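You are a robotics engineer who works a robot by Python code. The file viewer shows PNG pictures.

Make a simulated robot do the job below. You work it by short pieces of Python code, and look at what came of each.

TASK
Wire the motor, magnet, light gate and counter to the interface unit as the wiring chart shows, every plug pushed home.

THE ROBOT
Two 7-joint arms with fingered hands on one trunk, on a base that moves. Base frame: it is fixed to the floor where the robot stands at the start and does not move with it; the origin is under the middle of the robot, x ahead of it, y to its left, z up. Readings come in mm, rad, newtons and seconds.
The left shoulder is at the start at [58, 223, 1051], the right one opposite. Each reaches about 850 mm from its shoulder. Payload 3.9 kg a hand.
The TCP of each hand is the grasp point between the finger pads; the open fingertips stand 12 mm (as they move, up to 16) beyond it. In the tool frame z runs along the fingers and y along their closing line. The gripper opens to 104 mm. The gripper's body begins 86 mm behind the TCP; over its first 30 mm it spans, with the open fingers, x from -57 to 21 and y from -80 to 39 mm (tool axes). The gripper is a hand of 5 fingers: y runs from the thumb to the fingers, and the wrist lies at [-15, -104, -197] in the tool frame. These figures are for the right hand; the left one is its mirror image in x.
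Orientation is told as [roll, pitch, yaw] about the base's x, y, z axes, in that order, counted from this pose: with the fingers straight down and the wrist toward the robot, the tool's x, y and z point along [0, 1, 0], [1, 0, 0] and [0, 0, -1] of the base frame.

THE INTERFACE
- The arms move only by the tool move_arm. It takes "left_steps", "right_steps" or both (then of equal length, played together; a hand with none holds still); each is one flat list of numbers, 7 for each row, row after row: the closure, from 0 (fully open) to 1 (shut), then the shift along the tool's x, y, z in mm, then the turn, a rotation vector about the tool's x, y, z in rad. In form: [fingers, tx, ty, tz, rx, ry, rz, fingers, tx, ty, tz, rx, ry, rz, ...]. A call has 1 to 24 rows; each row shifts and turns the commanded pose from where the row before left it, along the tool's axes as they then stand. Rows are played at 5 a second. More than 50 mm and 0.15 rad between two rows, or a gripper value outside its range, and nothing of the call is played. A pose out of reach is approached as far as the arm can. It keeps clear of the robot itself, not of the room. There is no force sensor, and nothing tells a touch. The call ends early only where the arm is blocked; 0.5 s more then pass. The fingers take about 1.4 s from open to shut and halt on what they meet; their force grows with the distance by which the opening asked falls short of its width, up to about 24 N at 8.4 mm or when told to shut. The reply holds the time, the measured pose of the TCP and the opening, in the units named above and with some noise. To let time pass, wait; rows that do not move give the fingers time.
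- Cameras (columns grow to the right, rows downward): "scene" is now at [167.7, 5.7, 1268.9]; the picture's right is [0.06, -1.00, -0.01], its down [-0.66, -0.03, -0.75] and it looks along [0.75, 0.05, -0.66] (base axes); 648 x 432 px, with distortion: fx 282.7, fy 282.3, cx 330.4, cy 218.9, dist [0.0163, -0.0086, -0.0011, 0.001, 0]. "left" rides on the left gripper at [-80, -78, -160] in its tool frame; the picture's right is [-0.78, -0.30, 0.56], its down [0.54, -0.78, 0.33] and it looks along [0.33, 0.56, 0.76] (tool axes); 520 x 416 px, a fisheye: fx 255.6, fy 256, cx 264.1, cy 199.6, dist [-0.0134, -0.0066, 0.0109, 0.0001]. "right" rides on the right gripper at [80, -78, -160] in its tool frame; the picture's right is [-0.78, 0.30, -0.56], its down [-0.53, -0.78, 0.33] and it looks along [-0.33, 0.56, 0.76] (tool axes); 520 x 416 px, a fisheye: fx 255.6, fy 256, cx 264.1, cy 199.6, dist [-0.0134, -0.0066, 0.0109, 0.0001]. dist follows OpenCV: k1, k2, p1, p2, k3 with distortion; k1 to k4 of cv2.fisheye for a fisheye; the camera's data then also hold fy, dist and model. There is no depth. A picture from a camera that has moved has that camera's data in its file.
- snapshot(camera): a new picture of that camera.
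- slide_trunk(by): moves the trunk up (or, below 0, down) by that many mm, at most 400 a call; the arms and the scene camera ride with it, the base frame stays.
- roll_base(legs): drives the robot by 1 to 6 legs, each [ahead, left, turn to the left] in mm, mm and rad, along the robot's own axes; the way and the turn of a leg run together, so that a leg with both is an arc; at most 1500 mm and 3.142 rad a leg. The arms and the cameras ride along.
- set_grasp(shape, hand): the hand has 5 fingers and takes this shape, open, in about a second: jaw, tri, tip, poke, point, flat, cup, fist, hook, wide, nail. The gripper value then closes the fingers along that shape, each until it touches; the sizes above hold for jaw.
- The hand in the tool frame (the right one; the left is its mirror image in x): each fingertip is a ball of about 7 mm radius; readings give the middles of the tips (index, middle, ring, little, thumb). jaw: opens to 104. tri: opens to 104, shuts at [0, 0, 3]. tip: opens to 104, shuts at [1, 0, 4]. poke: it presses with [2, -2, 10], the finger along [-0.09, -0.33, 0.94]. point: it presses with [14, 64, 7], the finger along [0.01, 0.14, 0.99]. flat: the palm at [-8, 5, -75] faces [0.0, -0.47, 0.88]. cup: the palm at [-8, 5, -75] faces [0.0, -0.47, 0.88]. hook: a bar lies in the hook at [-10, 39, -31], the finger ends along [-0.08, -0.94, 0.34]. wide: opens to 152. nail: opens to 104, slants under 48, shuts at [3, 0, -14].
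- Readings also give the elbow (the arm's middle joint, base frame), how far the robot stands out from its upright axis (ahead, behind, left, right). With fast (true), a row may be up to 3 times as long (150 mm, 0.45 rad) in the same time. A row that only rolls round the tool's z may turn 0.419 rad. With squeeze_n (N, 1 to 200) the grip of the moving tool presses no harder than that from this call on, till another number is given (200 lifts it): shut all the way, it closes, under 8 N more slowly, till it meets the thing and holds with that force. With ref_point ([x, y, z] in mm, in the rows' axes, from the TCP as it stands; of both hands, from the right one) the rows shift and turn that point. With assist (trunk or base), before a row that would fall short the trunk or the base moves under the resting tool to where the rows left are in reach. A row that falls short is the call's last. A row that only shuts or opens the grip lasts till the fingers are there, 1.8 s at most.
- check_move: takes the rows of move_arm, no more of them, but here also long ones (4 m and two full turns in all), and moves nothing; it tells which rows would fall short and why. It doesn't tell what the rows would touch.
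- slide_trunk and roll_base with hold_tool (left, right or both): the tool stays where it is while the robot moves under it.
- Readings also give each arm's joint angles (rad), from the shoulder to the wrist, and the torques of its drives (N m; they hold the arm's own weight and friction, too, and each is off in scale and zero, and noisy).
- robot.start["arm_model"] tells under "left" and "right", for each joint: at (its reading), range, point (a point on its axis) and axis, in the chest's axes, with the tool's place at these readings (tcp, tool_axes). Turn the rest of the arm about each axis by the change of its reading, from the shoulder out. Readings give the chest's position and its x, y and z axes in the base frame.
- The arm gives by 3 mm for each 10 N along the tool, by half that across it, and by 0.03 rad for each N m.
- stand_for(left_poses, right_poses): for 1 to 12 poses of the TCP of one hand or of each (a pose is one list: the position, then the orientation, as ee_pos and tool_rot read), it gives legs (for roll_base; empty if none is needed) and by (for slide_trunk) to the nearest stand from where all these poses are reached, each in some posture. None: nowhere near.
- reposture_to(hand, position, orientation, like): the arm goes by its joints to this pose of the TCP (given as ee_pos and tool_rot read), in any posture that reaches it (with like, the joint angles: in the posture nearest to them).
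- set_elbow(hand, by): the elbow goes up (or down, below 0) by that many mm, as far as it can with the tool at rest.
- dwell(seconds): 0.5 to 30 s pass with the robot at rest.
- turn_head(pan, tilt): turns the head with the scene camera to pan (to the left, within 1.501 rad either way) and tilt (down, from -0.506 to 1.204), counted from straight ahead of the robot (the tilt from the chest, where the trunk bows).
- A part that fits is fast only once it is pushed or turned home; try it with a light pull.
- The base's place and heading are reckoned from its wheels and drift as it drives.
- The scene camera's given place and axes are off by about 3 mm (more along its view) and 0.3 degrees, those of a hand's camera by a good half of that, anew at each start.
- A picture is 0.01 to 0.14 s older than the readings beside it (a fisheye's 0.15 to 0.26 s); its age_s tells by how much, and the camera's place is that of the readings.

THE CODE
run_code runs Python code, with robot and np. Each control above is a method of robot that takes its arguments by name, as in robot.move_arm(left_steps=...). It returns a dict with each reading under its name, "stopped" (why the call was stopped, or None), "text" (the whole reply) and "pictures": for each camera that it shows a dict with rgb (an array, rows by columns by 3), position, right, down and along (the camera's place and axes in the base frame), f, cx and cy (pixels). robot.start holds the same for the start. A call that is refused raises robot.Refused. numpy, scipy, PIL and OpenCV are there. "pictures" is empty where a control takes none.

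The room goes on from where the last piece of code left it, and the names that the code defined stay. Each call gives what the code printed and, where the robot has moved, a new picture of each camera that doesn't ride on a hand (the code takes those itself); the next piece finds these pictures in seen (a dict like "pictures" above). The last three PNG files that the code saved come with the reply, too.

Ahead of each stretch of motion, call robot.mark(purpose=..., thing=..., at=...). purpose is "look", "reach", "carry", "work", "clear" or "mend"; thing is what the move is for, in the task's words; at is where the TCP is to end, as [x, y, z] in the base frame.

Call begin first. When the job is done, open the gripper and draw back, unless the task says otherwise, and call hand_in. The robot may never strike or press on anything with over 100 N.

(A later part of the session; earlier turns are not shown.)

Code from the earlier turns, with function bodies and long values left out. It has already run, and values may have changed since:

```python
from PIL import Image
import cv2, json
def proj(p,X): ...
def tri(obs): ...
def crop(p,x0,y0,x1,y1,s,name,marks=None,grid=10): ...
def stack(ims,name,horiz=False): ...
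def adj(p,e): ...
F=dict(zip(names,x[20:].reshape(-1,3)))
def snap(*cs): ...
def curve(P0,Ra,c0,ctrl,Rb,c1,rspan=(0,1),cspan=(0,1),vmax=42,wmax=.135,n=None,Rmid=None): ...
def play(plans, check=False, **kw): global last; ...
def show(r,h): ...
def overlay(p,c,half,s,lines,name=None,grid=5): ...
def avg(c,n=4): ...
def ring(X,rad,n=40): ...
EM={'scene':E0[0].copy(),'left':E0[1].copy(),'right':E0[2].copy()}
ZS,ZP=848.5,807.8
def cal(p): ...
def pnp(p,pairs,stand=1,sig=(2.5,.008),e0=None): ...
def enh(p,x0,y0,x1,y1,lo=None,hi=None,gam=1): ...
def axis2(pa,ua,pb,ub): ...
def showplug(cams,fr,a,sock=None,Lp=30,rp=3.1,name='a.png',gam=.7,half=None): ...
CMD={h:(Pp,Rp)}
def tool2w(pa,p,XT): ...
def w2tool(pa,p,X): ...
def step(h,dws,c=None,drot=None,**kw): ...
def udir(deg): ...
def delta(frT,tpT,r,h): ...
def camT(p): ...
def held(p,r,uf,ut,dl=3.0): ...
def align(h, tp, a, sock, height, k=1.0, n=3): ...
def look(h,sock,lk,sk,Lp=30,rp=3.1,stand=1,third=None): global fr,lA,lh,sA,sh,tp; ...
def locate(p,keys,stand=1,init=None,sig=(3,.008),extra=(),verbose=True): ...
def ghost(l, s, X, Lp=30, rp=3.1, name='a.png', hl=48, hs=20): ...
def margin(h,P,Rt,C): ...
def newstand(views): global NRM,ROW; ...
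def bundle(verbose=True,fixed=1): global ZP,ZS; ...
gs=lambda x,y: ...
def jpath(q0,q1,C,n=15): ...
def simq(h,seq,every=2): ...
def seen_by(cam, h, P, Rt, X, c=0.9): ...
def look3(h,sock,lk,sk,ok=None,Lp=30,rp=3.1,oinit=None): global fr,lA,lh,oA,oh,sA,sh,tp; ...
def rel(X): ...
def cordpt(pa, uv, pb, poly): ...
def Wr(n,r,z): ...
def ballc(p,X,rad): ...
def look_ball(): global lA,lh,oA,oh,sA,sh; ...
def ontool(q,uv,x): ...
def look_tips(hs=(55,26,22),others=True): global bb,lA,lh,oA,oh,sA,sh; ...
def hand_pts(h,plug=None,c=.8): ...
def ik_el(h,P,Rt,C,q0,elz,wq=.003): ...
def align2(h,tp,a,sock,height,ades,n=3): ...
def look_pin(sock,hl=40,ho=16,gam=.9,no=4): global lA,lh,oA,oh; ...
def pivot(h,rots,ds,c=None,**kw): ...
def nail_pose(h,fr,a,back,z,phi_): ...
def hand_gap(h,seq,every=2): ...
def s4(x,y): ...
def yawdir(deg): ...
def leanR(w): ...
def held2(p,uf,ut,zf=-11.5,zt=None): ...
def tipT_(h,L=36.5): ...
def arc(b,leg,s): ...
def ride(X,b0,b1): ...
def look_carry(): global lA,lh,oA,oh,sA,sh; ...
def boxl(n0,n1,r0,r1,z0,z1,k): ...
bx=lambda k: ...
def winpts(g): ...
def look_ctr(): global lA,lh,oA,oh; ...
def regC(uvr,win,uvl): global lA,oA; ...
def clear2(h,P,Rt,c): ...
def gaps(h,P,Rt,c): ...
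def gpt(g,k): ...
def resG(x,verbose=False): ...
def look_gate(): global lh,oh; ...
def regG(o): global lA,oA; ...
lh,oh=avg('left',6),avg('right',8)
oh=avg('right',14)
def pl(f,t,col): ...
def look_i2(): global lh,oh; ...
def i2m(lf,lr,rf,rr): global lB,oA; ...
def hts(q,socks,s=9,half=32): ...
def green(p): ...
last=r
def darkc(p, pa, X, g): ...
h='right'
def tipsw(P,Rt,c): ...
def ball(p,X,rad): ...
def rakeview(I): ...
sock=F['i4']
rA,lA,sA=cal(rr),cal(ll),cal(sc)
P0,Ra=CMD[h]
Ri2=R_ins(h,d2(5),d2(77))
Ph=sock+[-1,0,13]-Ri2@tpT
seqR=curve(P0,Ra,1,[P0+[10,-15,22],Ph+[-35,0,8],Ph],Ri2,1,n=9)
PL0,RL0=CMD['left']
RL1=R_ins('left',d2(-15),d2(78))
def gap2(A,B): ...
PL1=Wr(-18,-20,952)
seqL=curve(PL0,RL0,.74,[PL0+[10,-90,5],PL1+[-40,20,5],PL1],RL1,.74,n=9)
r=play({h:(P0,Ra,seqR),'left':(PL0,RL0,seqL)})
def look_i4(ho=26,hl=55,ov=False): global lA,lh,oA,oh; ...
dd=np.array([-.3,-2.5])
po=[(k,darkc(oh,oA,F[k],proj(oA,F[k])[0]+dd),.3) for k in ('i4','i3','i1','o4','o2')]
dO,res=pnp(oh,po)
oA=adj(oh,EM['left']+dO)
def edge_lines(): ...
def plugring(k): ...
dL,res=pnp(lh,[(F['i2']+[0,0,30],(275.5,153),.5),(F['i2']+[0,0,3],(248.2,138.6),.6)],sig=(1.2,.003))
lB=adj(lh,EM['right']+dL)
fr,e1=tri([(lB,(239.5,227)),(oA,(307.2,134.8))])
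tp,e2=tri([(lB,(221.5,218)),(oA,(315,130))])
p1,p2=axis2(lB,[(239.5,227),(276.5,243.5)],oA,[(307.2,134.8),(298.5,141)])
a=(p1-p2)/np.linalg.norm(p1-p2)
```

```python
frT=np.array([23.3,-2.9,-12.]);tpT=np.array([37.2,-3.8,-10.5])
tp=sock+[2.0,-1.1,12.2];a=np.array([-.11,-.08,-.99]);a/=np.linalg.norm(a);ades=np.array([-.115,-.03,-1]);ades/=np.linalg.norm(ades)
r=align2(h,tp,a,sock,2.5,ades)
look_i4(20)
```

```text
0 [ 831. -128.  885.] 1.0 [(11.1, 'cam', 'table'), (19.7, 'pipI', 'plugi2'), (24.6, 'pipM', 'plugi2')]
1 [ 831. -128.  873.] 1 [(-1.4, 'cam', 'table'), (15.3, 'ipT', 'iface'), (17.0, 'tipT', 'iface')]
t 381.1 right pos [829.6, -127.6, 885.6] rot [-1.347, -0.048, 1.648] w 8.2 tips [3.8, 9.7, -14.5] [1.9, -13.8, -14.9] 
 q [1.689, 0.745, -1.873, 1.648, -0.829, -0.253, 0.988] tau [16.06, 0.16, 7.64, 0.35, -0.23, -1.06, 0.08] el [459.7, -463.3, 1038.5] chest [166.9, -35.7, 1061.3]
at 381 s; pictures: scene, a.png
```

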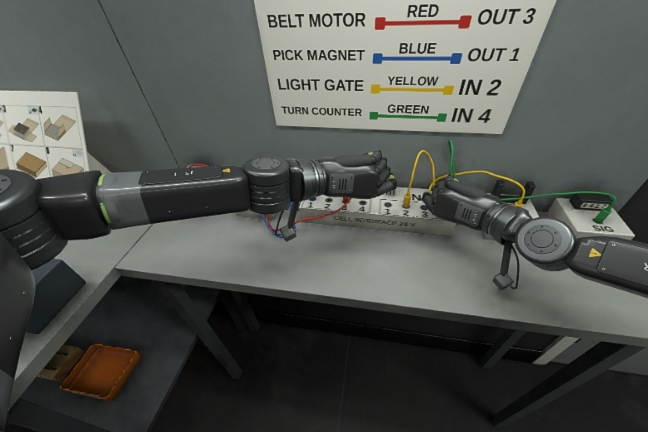

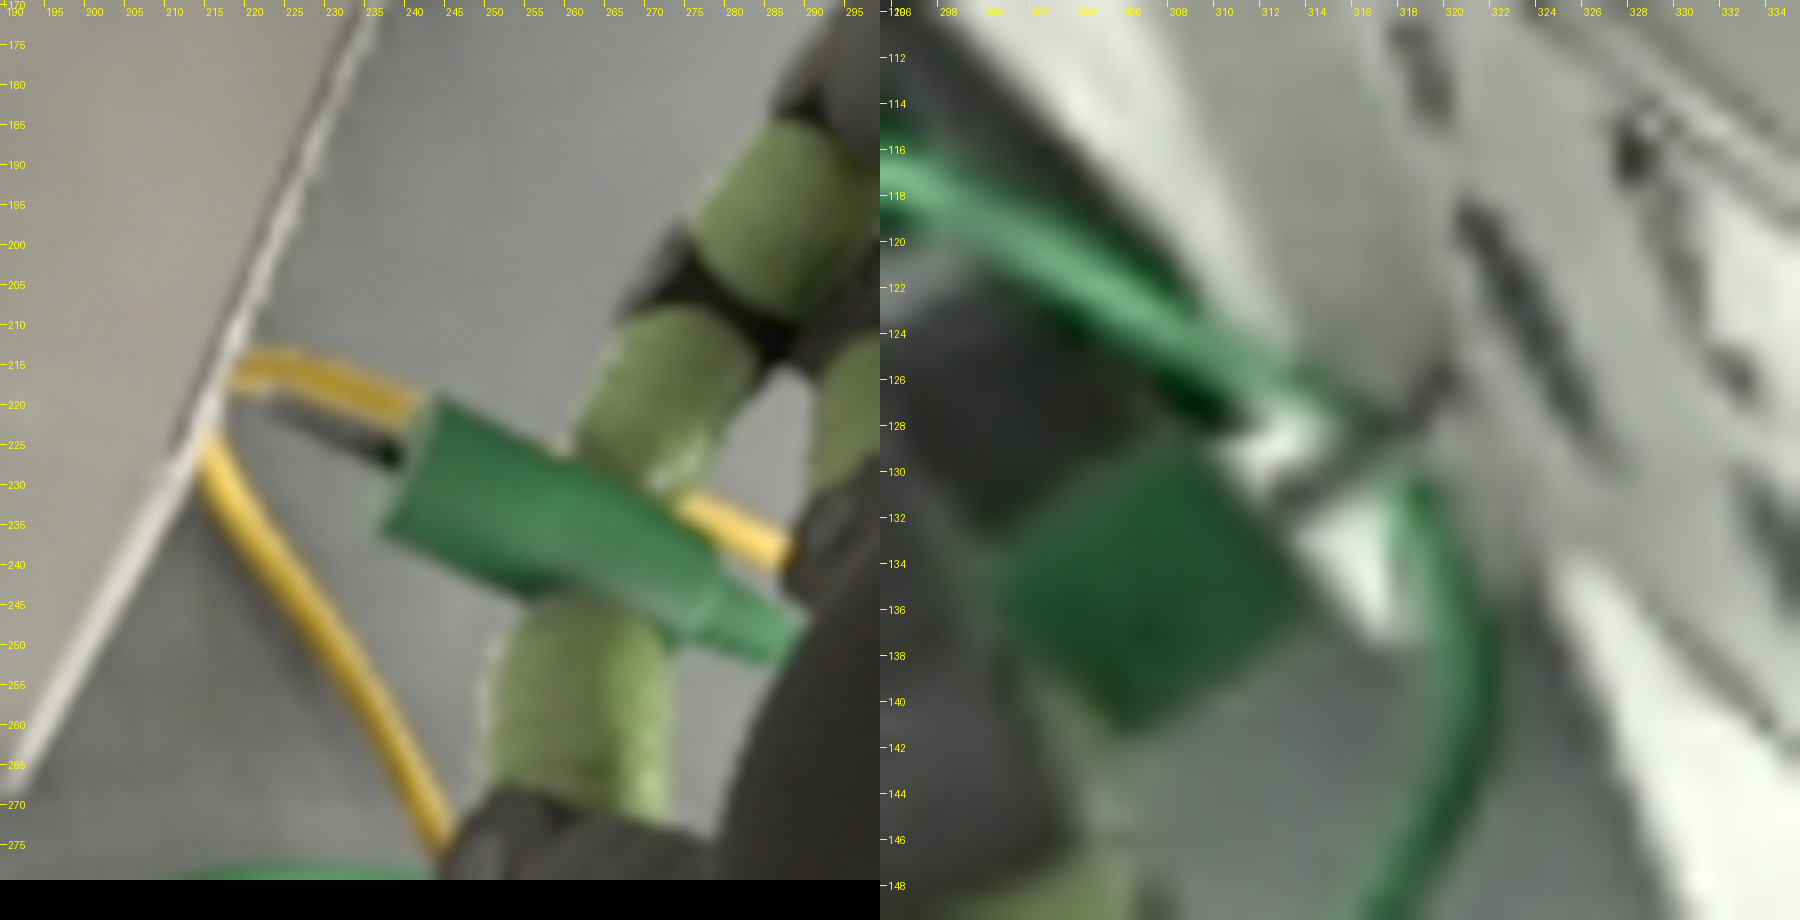

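```python
def reg4():
    global oA,lB,dO
    o0=adj(oh,EM['left']+dO)
    po=[(k,darkc(oh,o0,F[k],proj(o0,F[k])[0]),.3) for k in ('i3','i1','o2')]
    if RING4: po.append(('i4',darkc(oh,o0,F['i4'],proj(o0,F['i4'])[0]),.3))
    d,res=pnp(oh,po,e0=EM['left']+dO,sig=(1.,.003));oA=adj(oh,EM['left']+dO+d);print('left res',np.abs(res).max().round(2))
    lB=adj(lh,EM['right']+dL)
def i4m(lf,lr,of,or_):
    fr,e1=tri([(lB,lf),(oA,of)]);p1,p2=axis2(lB,[lf,lr],oA,[of,or_]);a=(p1-p2)/np.linalg.norm(p1-p2)
    print('front',fr-sock,e1,'rear',p2-sock,'a',a,'tip',p1+14*a-sock,'pinch',tool2w(lB,lh,np.array([2.6,-1.9,-13]))-sock)
    c=proj(lB,F['i2']+[0,0,18])[0]
    l2=[(np.array([sock,sock+[0,0,50]]),(0,255,0)),(ring(sock,8.2),(0,255,0)),(ring(sock+[0,0,fr[2]-sock[2]],6.1),(255,0,255)),(ring(sock+[0,0,fr[2]-sock[2]+30],6.1),(255,0,255))]
    q=dict(lB);q['rgb']=enh(lh,200,190,290,270,gam=.7)['rgb']
    stack([overlay(lB,c,26,10,plugring('i2')),overlay(q,(252,230),36,10,l2),overlay(enh(oA,296,110,336,150),proj(oA,sock+[0,0,10])[0],16,21,l2)],'a.png',True)
    return p1,a
RING4=True;reg4()
tp,e2=tri([(lB,(221.5,218.5)),(oA,(320.6,125.6))]);print('tip',tp-sock,e2)
p1,a=i4m((239.5,227),(276.5,243.5),(311.8,132.2),(303,138.4))
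```

```text
left res 0.15
tip [ 1.76 -0.72  3.27] [array([1.4, 0.9]), array([ 0.8, -0.3])]
front [ 4.06  0.21 17.37] [array([1.2, 0.8]), array([ 0.8, -0.3])] rear [ 7.59  1.75 47.27] a [-0.13 -0.05 -0.99] tip [ 1.82 -0.63  2.41] pinch [ 4.09 -0.2  36.66]
at 381 s; pictures: a.png
```

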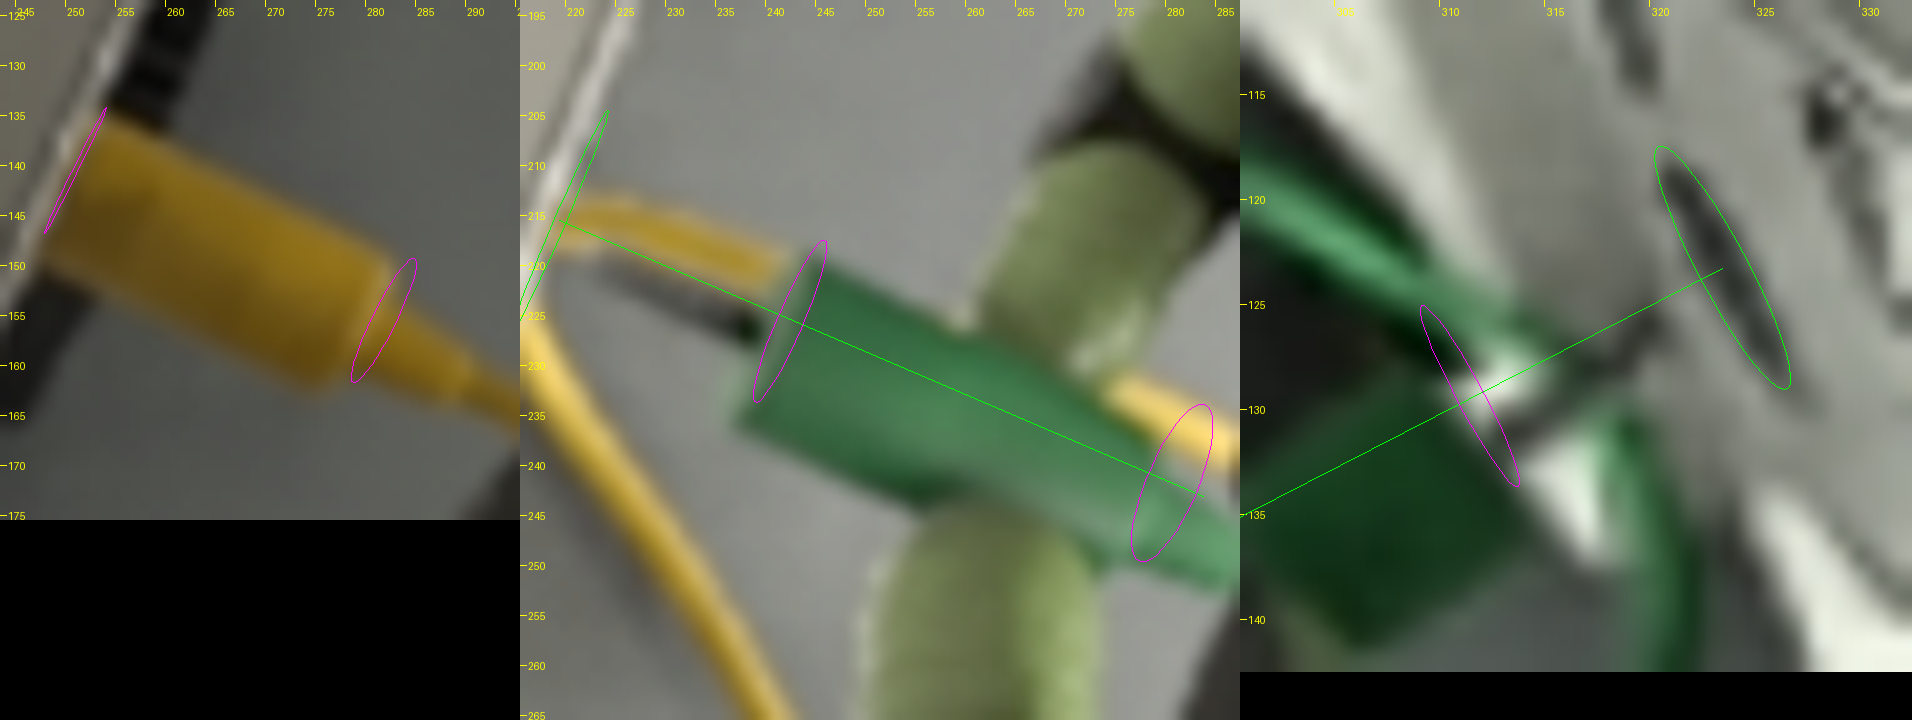

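```python
def yreg():
    # register the right camera on the seated yellow plug: centre line and top rim
    global lB
    a_=lh['rgb'].astype(float);yl=(a_[...,0]+a_[...,1])/2-a_[...,2];best=None
    base=adj(lh,EM['right'])
    def sil(q):
        P=np.concatenate([proj(q,ring(F['i2']+[0,0,z],6.3,24)) for z in (0,30)]);return cv2.convexHull(P.astype(np.float32))[:,0]
    hull=sil(base);S=8;c=hull.mean(0);x0,y0=int(c[0])-32,int(c[1])-32
    sub=cv2.resize(yl[y0:y0+64,x0:x0+64]/(a_[y0:y0+64,x0:x0+64,0]+20),None,fx=S,fy=S,interpolation=cv2.INTER_CUBIC)
    thr=.5*np.percentile(sub,95);m=(sub>thr).astype(np.float32)*2-1
    T=np.zeros_like(m);cv2.fillConvexPoly(T,((hull-[x0,y0]+.5)*S-.5).round().astype(np.int32),1)
    sc_=np.array([[ (np.roll(T,(dy,dx),(0,1))*m).sum() for dx in range(-44,45,2)] for dy in range(-36,37,2)])
    iy,ix=np.unravel_index(sc_.argmax(),sc_.shape);return np.array([-44+2*ix,-36+2*iy])/S,base
sh_,base=yreg();print(sh_,proj(base,[F['i2']+[0,0,30],F['i2']+[0,0,3]]))
crop(enh(lh,240,125,300,175,gam=.7),240,125,300,175,16,'b.png',grid=5)
```

```text
[0.5  1.75] [[281.15 155.  ]
 [253.45 141.49]]
at 381 s; pictures: b.png
```

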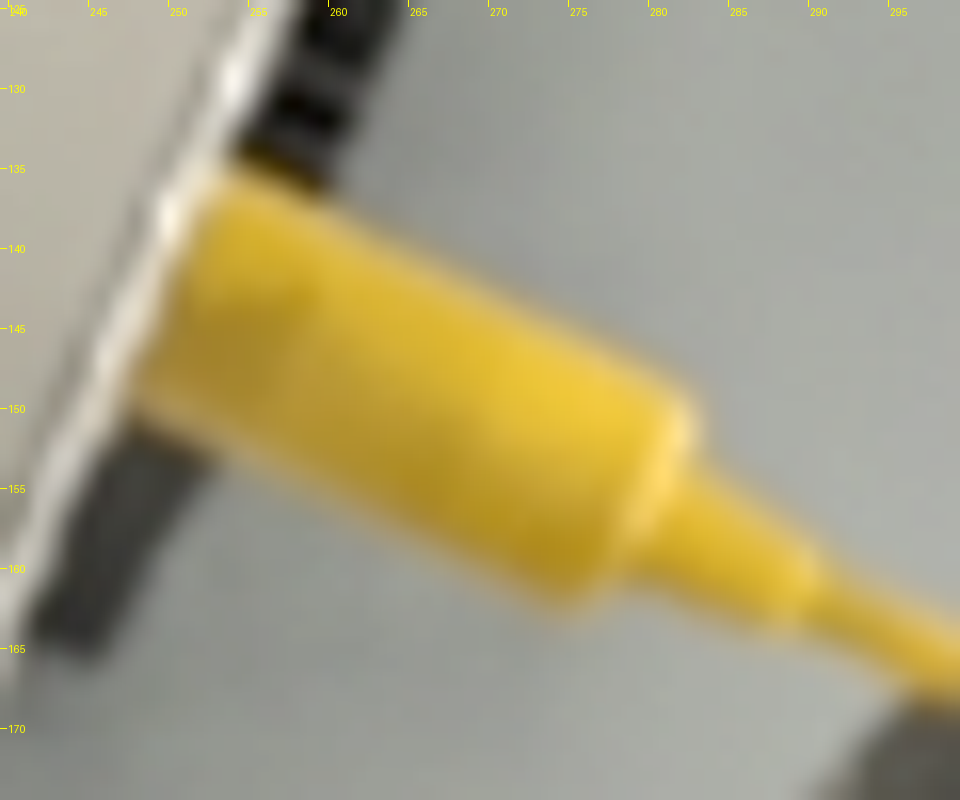

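```python
def yfix(top):
    global lB
    base=adj(lh,EM['right']);s=np.array(top)-proj(base,F['i2']+[0,0,30])[0]
    d,res=pnp(lh,[(F['i2']+[0,0,30],top,.3),(F['i2']+[0,0,3],proj(base,F['i2']+[0,0,3])[0]+s,.6)],sig=(1.2,.003));lB=adj(lh,EM['right']+d);print('shift',s)
yfix((278.8,156.1))
tp,e2=tri([(lB,(221.5,218.5)),(oA,(320.6,125.6))]);print('tip',tp-sock,e2)
p1,a=i4m((239.5,227),(276.5,243.5),(311.8,132.2),(303,138.4))
```

```text
shift [-2.35  1.1 ]
tip [0.85 0.56 4.47] [array([0.3, 0.2]), array([ 0.2, -0.1])]
front [ 3.1   1.42 18.53] [array([0.1, 0.1]), array([ 0.1, -0. ])] rear [ 7.08  3.06 49.6 ] a [-0.13 -0.05 -0.99] tip [1.28 0.68 4.58] pinch [ 2.86  0.7  38.73]
at 381 s; pictures: a.png
```

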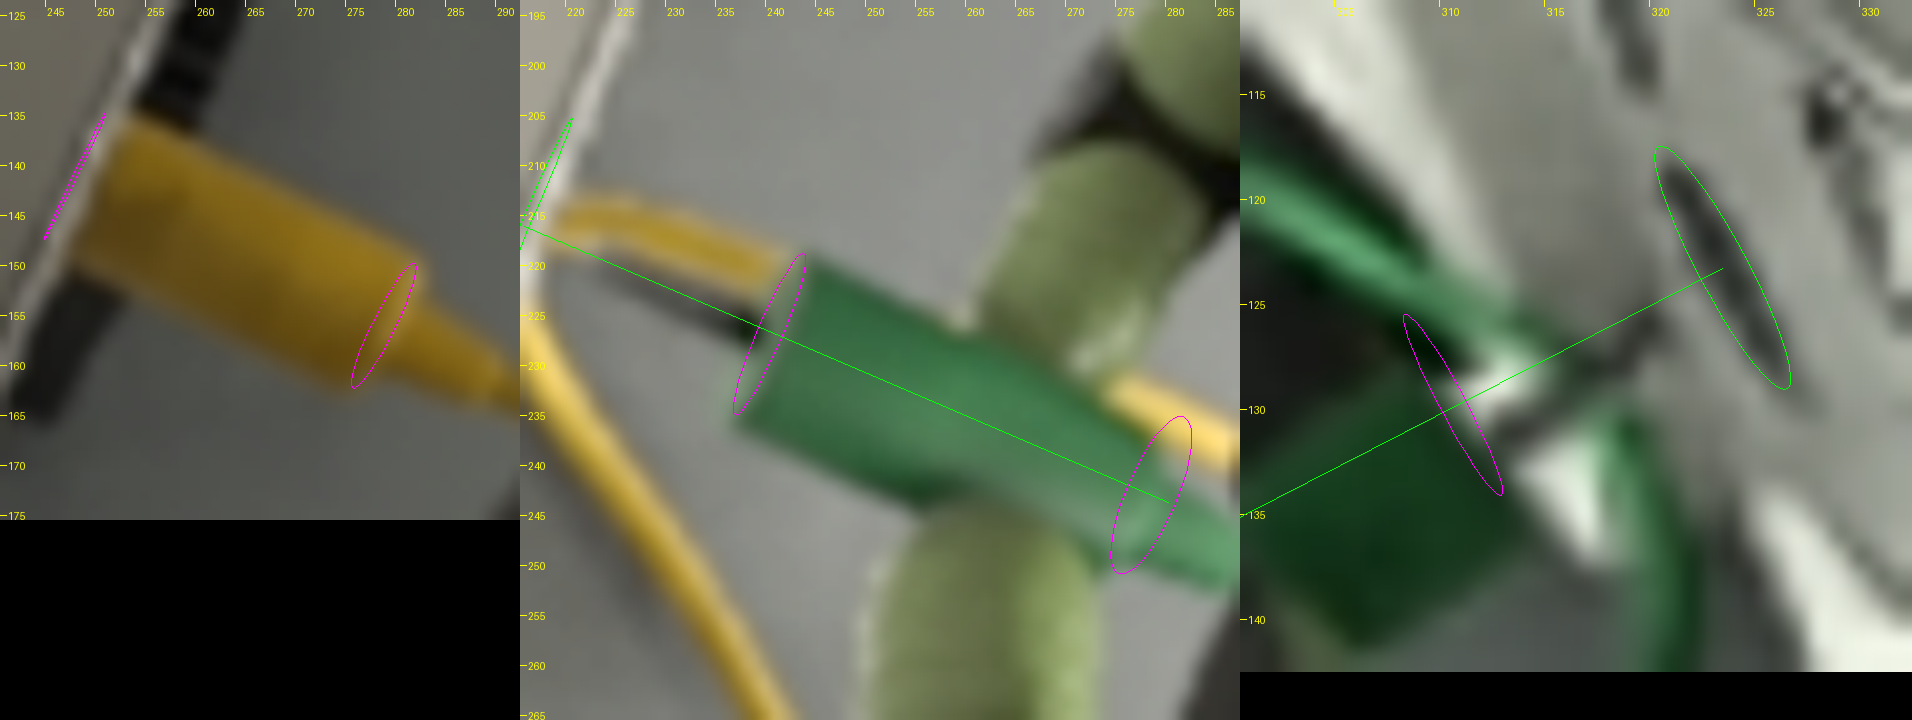

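```python
r_free=last
robot.mark(purpose='work',thing='green plug into IN 4',at=[float(x) for x in CMD[h][0]+[-5,-2,-22]])
r=step(h,[[-.8,-.4,-2],[-.3,-.1,-2.2],[-.2,0,-2.2],[-.4,-.2,-1.8]])
def look4():
    global lh,oh,lA,oA
    snap(h);lh,oh=avg(h,5),avg('left',10)
    a_=crop(enh(lh,205,130,305,270,gam=.7),205,130,305,270,7,None,grid=5)
    b_=crop(enh(oh,298,110,338,150,gam=.8),298,110,338,150,24,None,grid=2)
    stack([a_,b_],'a.png',True)
look4()
```

```text
moved [ 0.4 -1.  -8.1] asked [-1.7 -0.7 -8.2] lag [ 0.81 -0.18  0.24] F [ 2.62  1.88 -4.29]
t 382.2 right pos [830.0, -128.6, 877.5] rot [-1.348, -0.049, 1.645] w 8.3 tips [3.8, 9.7, -14.5] [1.9, -13.8, -14.9] 
 q [1.66, 0.749, -1.855, 1.646, -0.852, -0.255, 0.988] tau [14.39, -0.43, 5.92, -0.07, -0.08, -0.46, 0.32] el [455.4, -467.5, 1032.4] chest [166.4, -35.6, 1061.4]
at 382 s; pictures: scene, a.png
```

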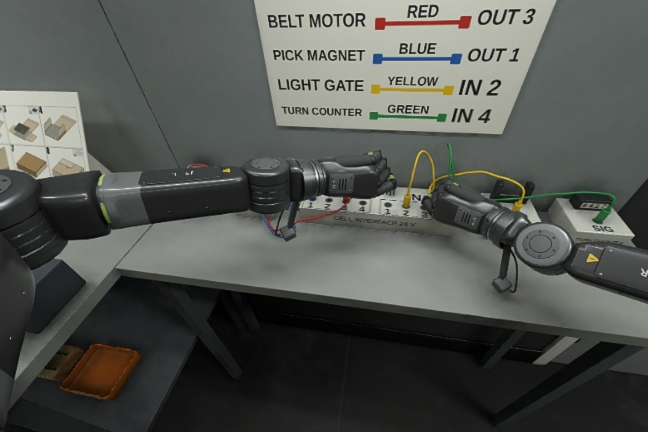

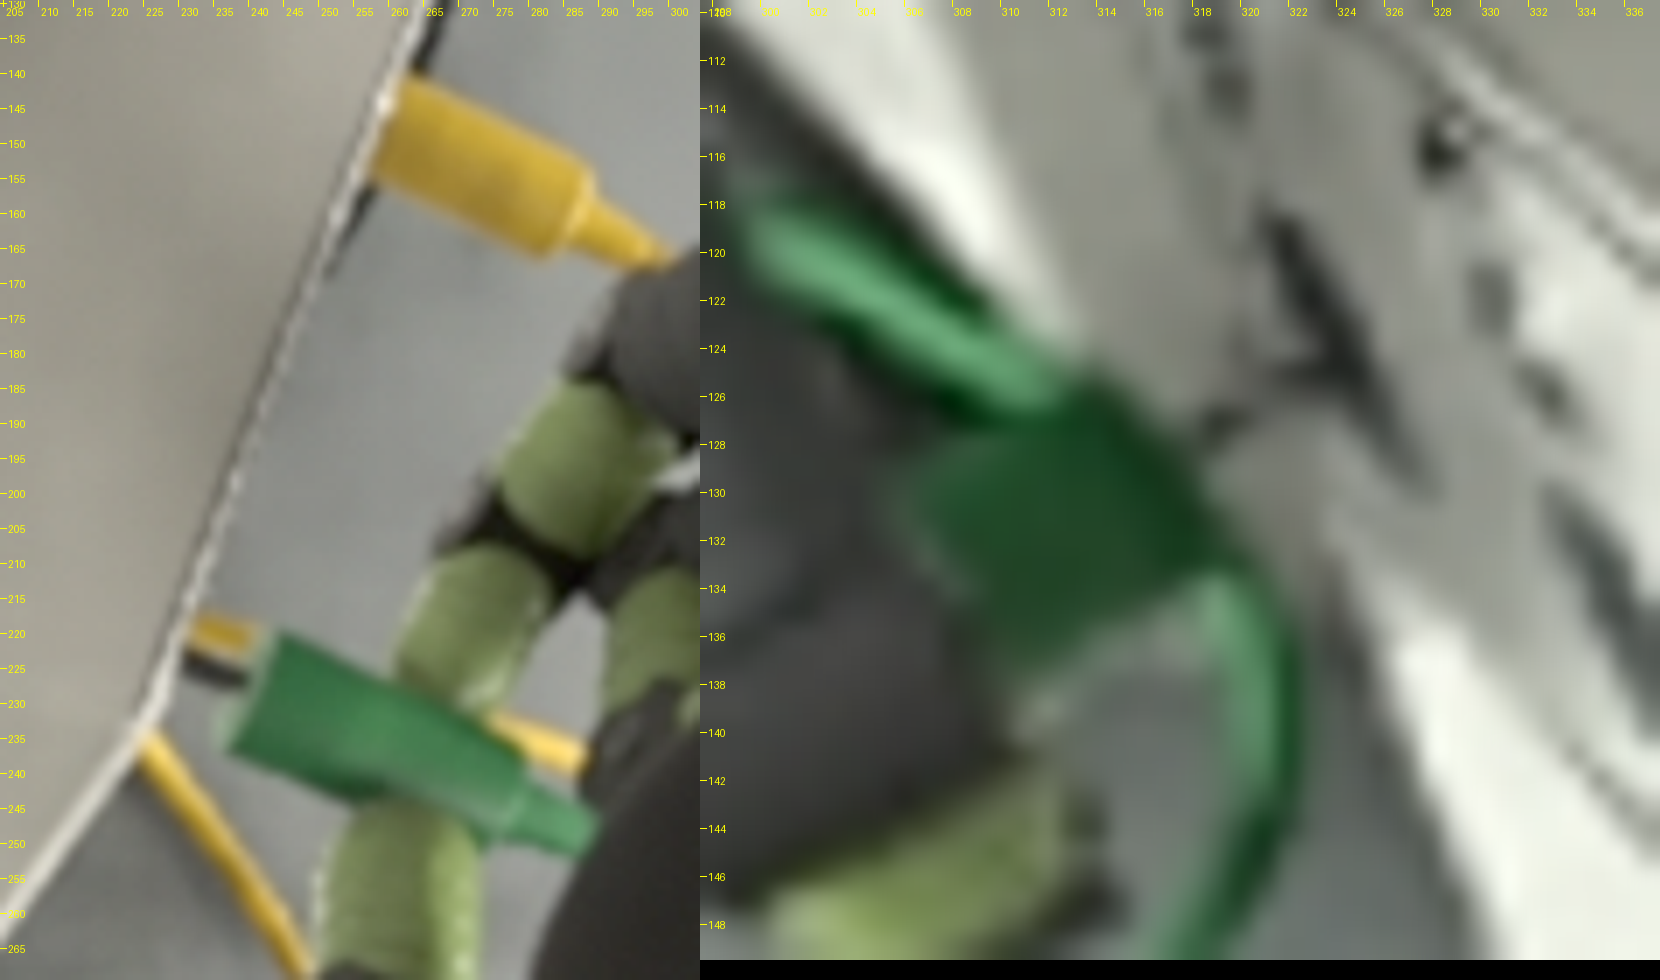

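```python
RING4=False;reg4();yfix((284.8,160))
p1,a=i4m((239.6,227.8),(276.5,243.3),(316.7,128.6),(308.3,134))
```

```text
left res 0.13
shift [-2.07 -0.79]
front [ 2.08  0.48 11.52] [array([-0.6, -0.4]), array([-0.4,  0.1])] rear [ 4.79  2.03 42.65] a [-0.08 -0.05 -1.  ] tip [ 1.15 -0.19 -1.86] pinch [ 0.9  -0.31 31.91]
at 382 s; pictures: a.png
```

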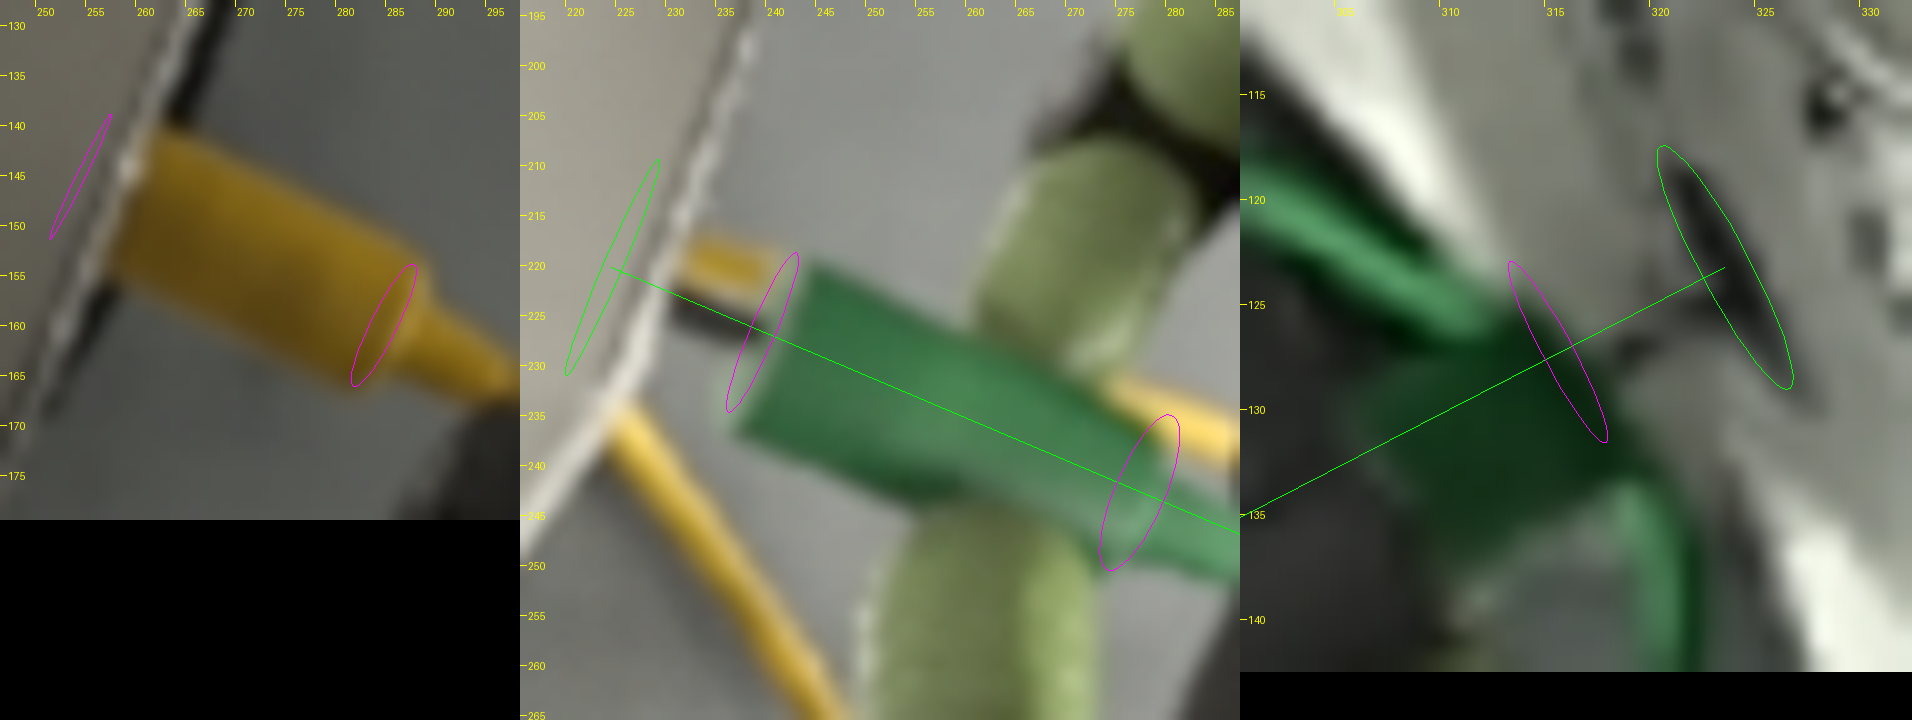

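```python
r=pivot(h,[[0,0,0],[0,.015,0],[0,.03,0],[0,.03,0],[0,.025,0]],[[-1.4,-.5,-.6],[-1.3,-.5,-.8],[-.6,-.2,-.9],[0,0,-.8],[0,0,-.6]])
look4()
```

```text
moved [-4.7 -1.4 -4.3] lag [-0.52 -0.44  0.97] F [ 2.06  0.96 -4.45]
t 383.6 right pos [825.3, -130.0, 873.2] rot [-1.243, -0.054, 1.647] w 8.3 tips [3.8, 9.7, -14.5] [1.9, -13.8, -14.9] 
 q [1.745, 0.74, -1.936, 1.644, -0.726, -0.199, 0.997] tau [15.06, -0.39, 5.54, -0.05, 0.08, -0.54, 0.2] el [461.8, -465.7, 1052.2] chest [166.5, -35.4, 1061.3]
at 384 s; pictures: scene, a.png
```

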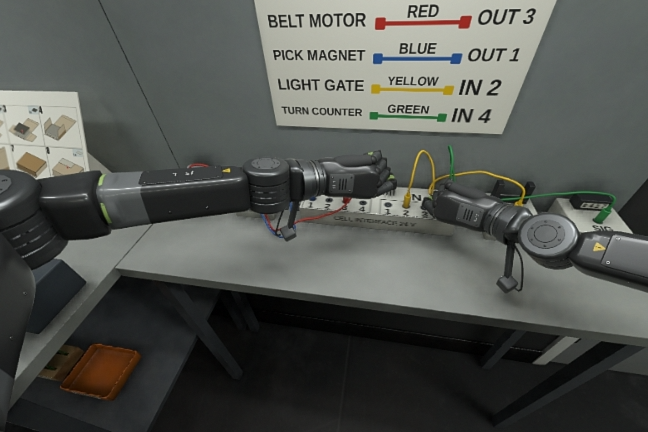

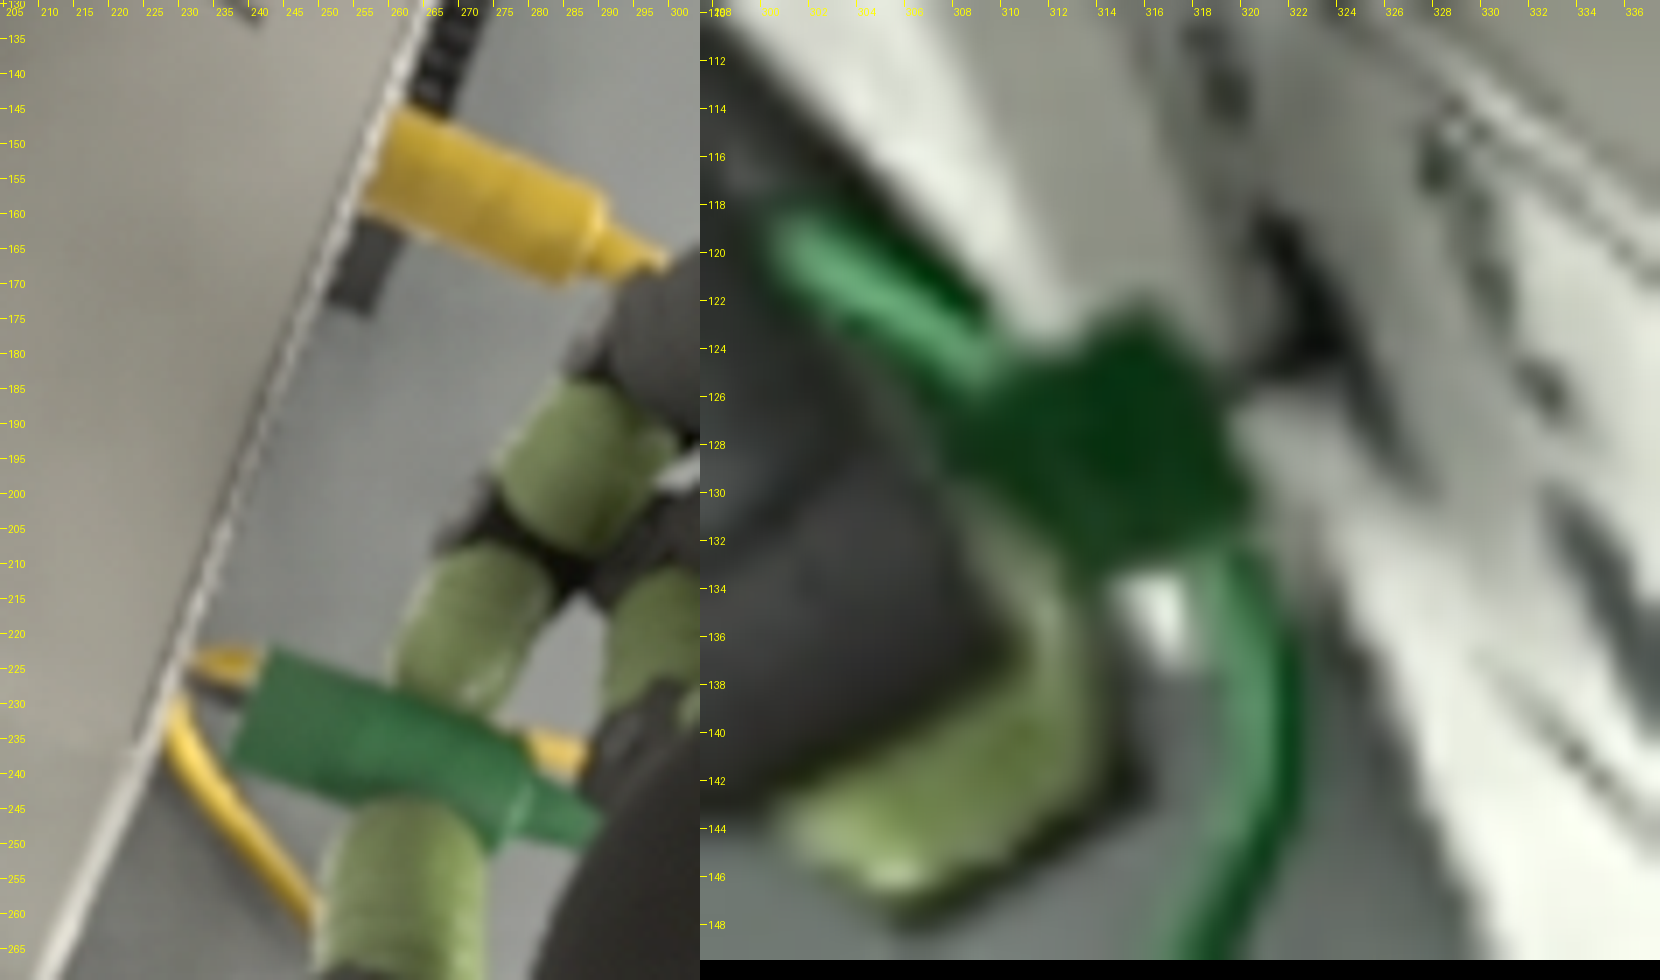

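```python
reg4();yfix((286.8,163.6))
p1,a=i4m((239.6,230.2),(277,243.2),(318.4,126.4),(310,130.6))
```

```text
left res 0.69
shift [-1.53  0.27]
front [1.31 0.14 8.32] [array([-0.9, -0.5]), array([-0.5,  0.2])] rear [ 0.97  0.3  38.39] a [ 0.01 -0.01 -1.  ] tip [ 1.61 -0.06 -4.96] pinch [-2.76 -1.62 28.04]
at 384 s; pictures: a.png
```

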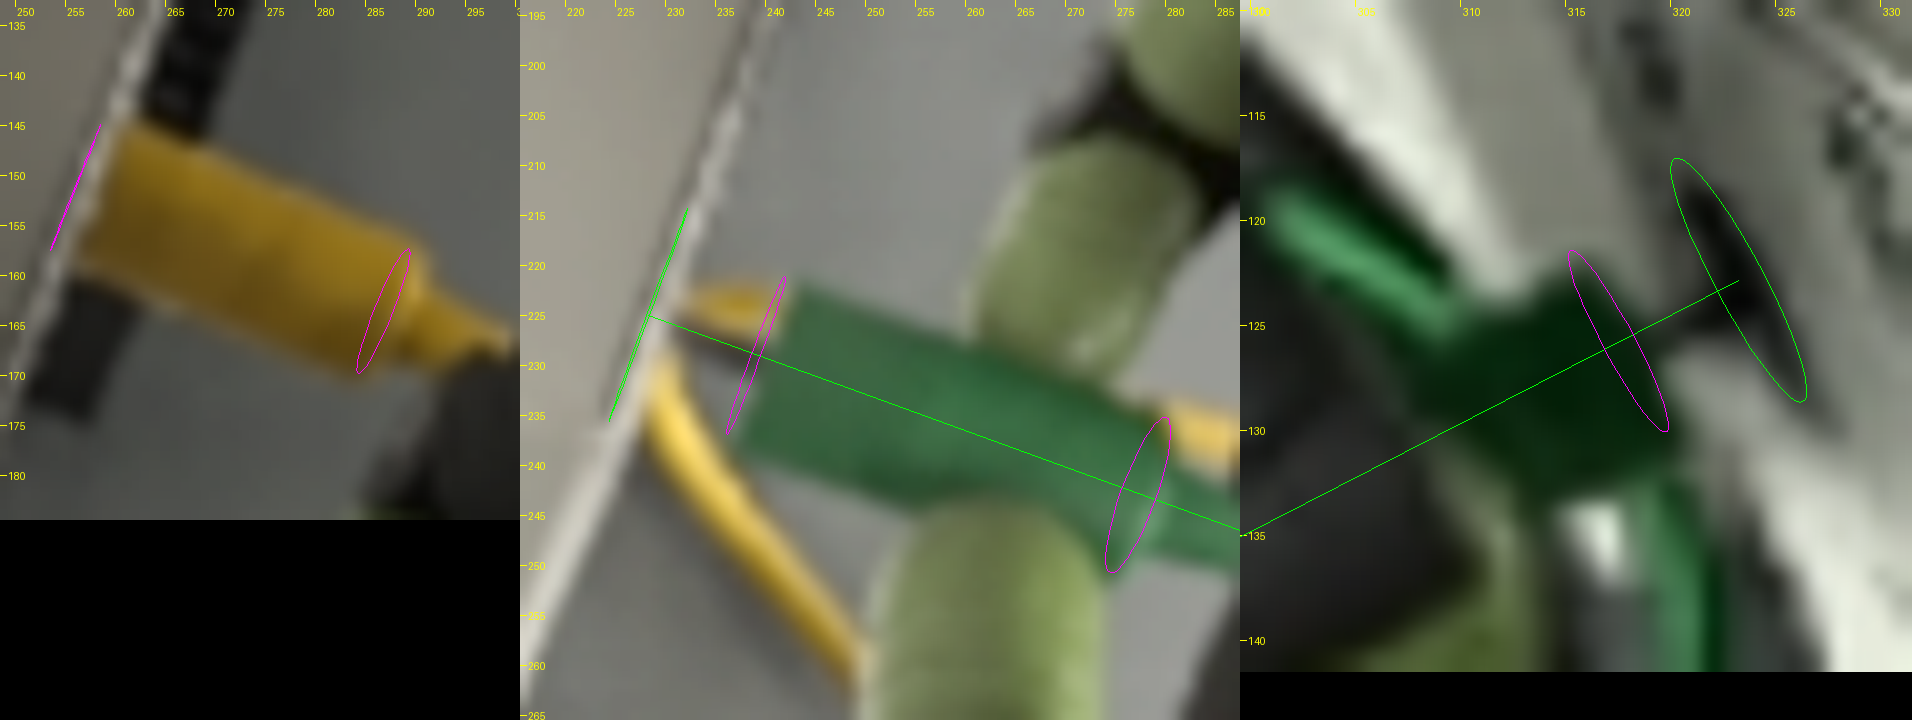

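```python
r=step(h,[[0,0,0],[0,0,-1.5],[.2,0,-3],[.3,0,-3],[.3,0,-3],[.2,0,-2.5]],c=1,squeeze_n=200)
look4()
```

```text
moved [ 0.7 -0.1 -7.9] asked [  1.   0. -13.] lag [-0.82 -0.54  6.07] F [-0.23 -0.38 -9.95]
t 385.2 right pos [826.0, -130.1, 865.3] rot [-1.248, -0.059, 1.645] w 7.2 tips [4.0, 9.1, -14.9] [1.8, -12.0, -16.1] 
 q [1.702, 0.735, -1.904, 1.627, -0.752, -0.197, 0.995] tau [9.64, 0.45, 2.49, 0.35, 0.35, 0.44, 0.27] el [460.7, -460.9, 1045.4] chest [165.4, -36.1, 1061.7]
at 385 s; pictures: scene, a.png
```

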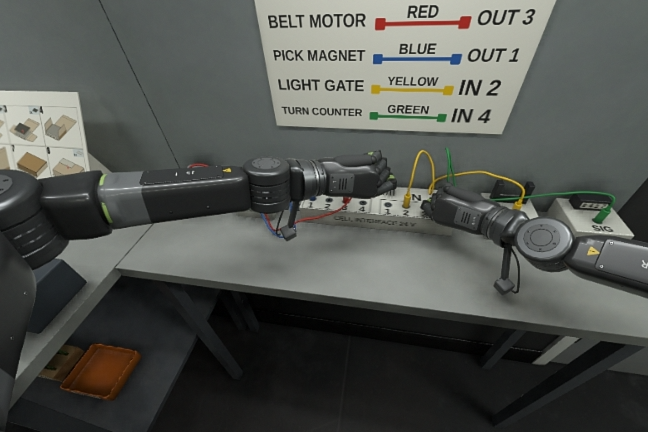

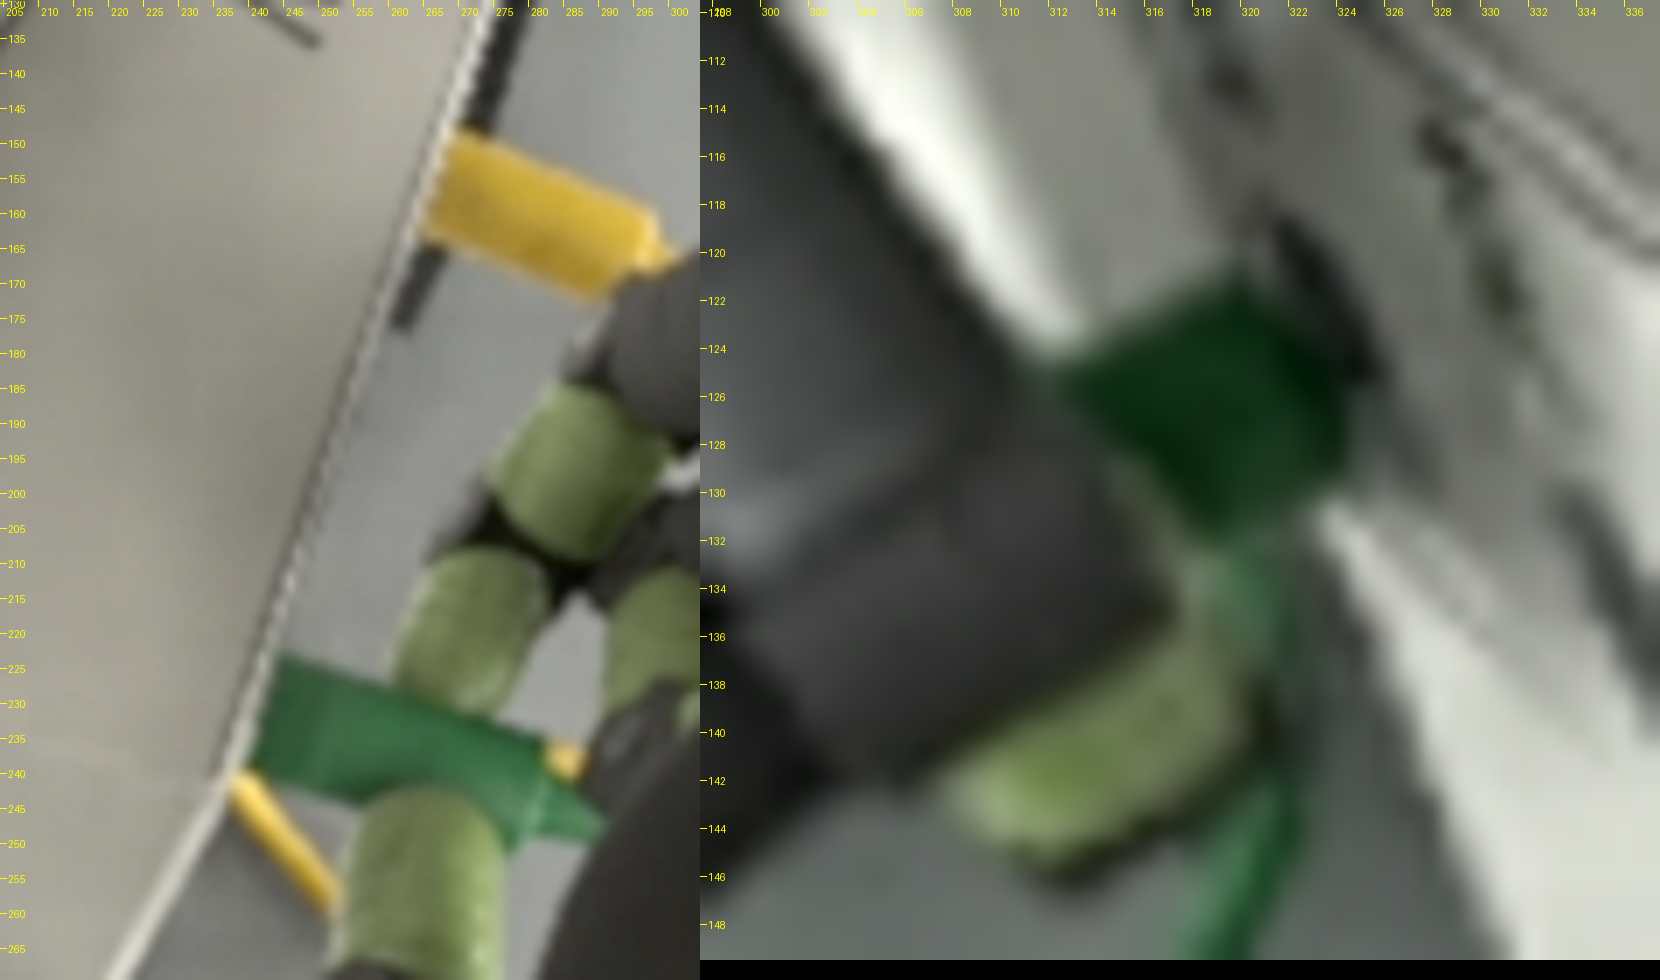

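```python
r=step(h,[[0,0,-2],[.1,0,-2.5],[0,0,-2]],c=1,squeeze_n=200)
look4()
```

```text
moved [ 1.   0.2 -2.3] asked [ 0.1  0.  -6.5] lag [ 0.08 -0.34 10.27] F [  0.07  -0.53 -17.36]
t 386.3 right pos [827.0, -129.9, 863.0] rot [-1.25, -0.06, 1.645] w 7.3 tips [3.6, 10.4, -14.6] [-0.5, -12.0, -16.5] 
 q [1.681, 0.737, -1.883, 1.62, -0.766, -0.192, 0.995] tau [5.37, 0.81, -1.31, -0.09, 0.68, 1.55, 0.46] el [461.3, -463.4, 1035.9] chest [164.4, -36.0, 1061.3]
at 386 s; pictures: scene, a.png
```

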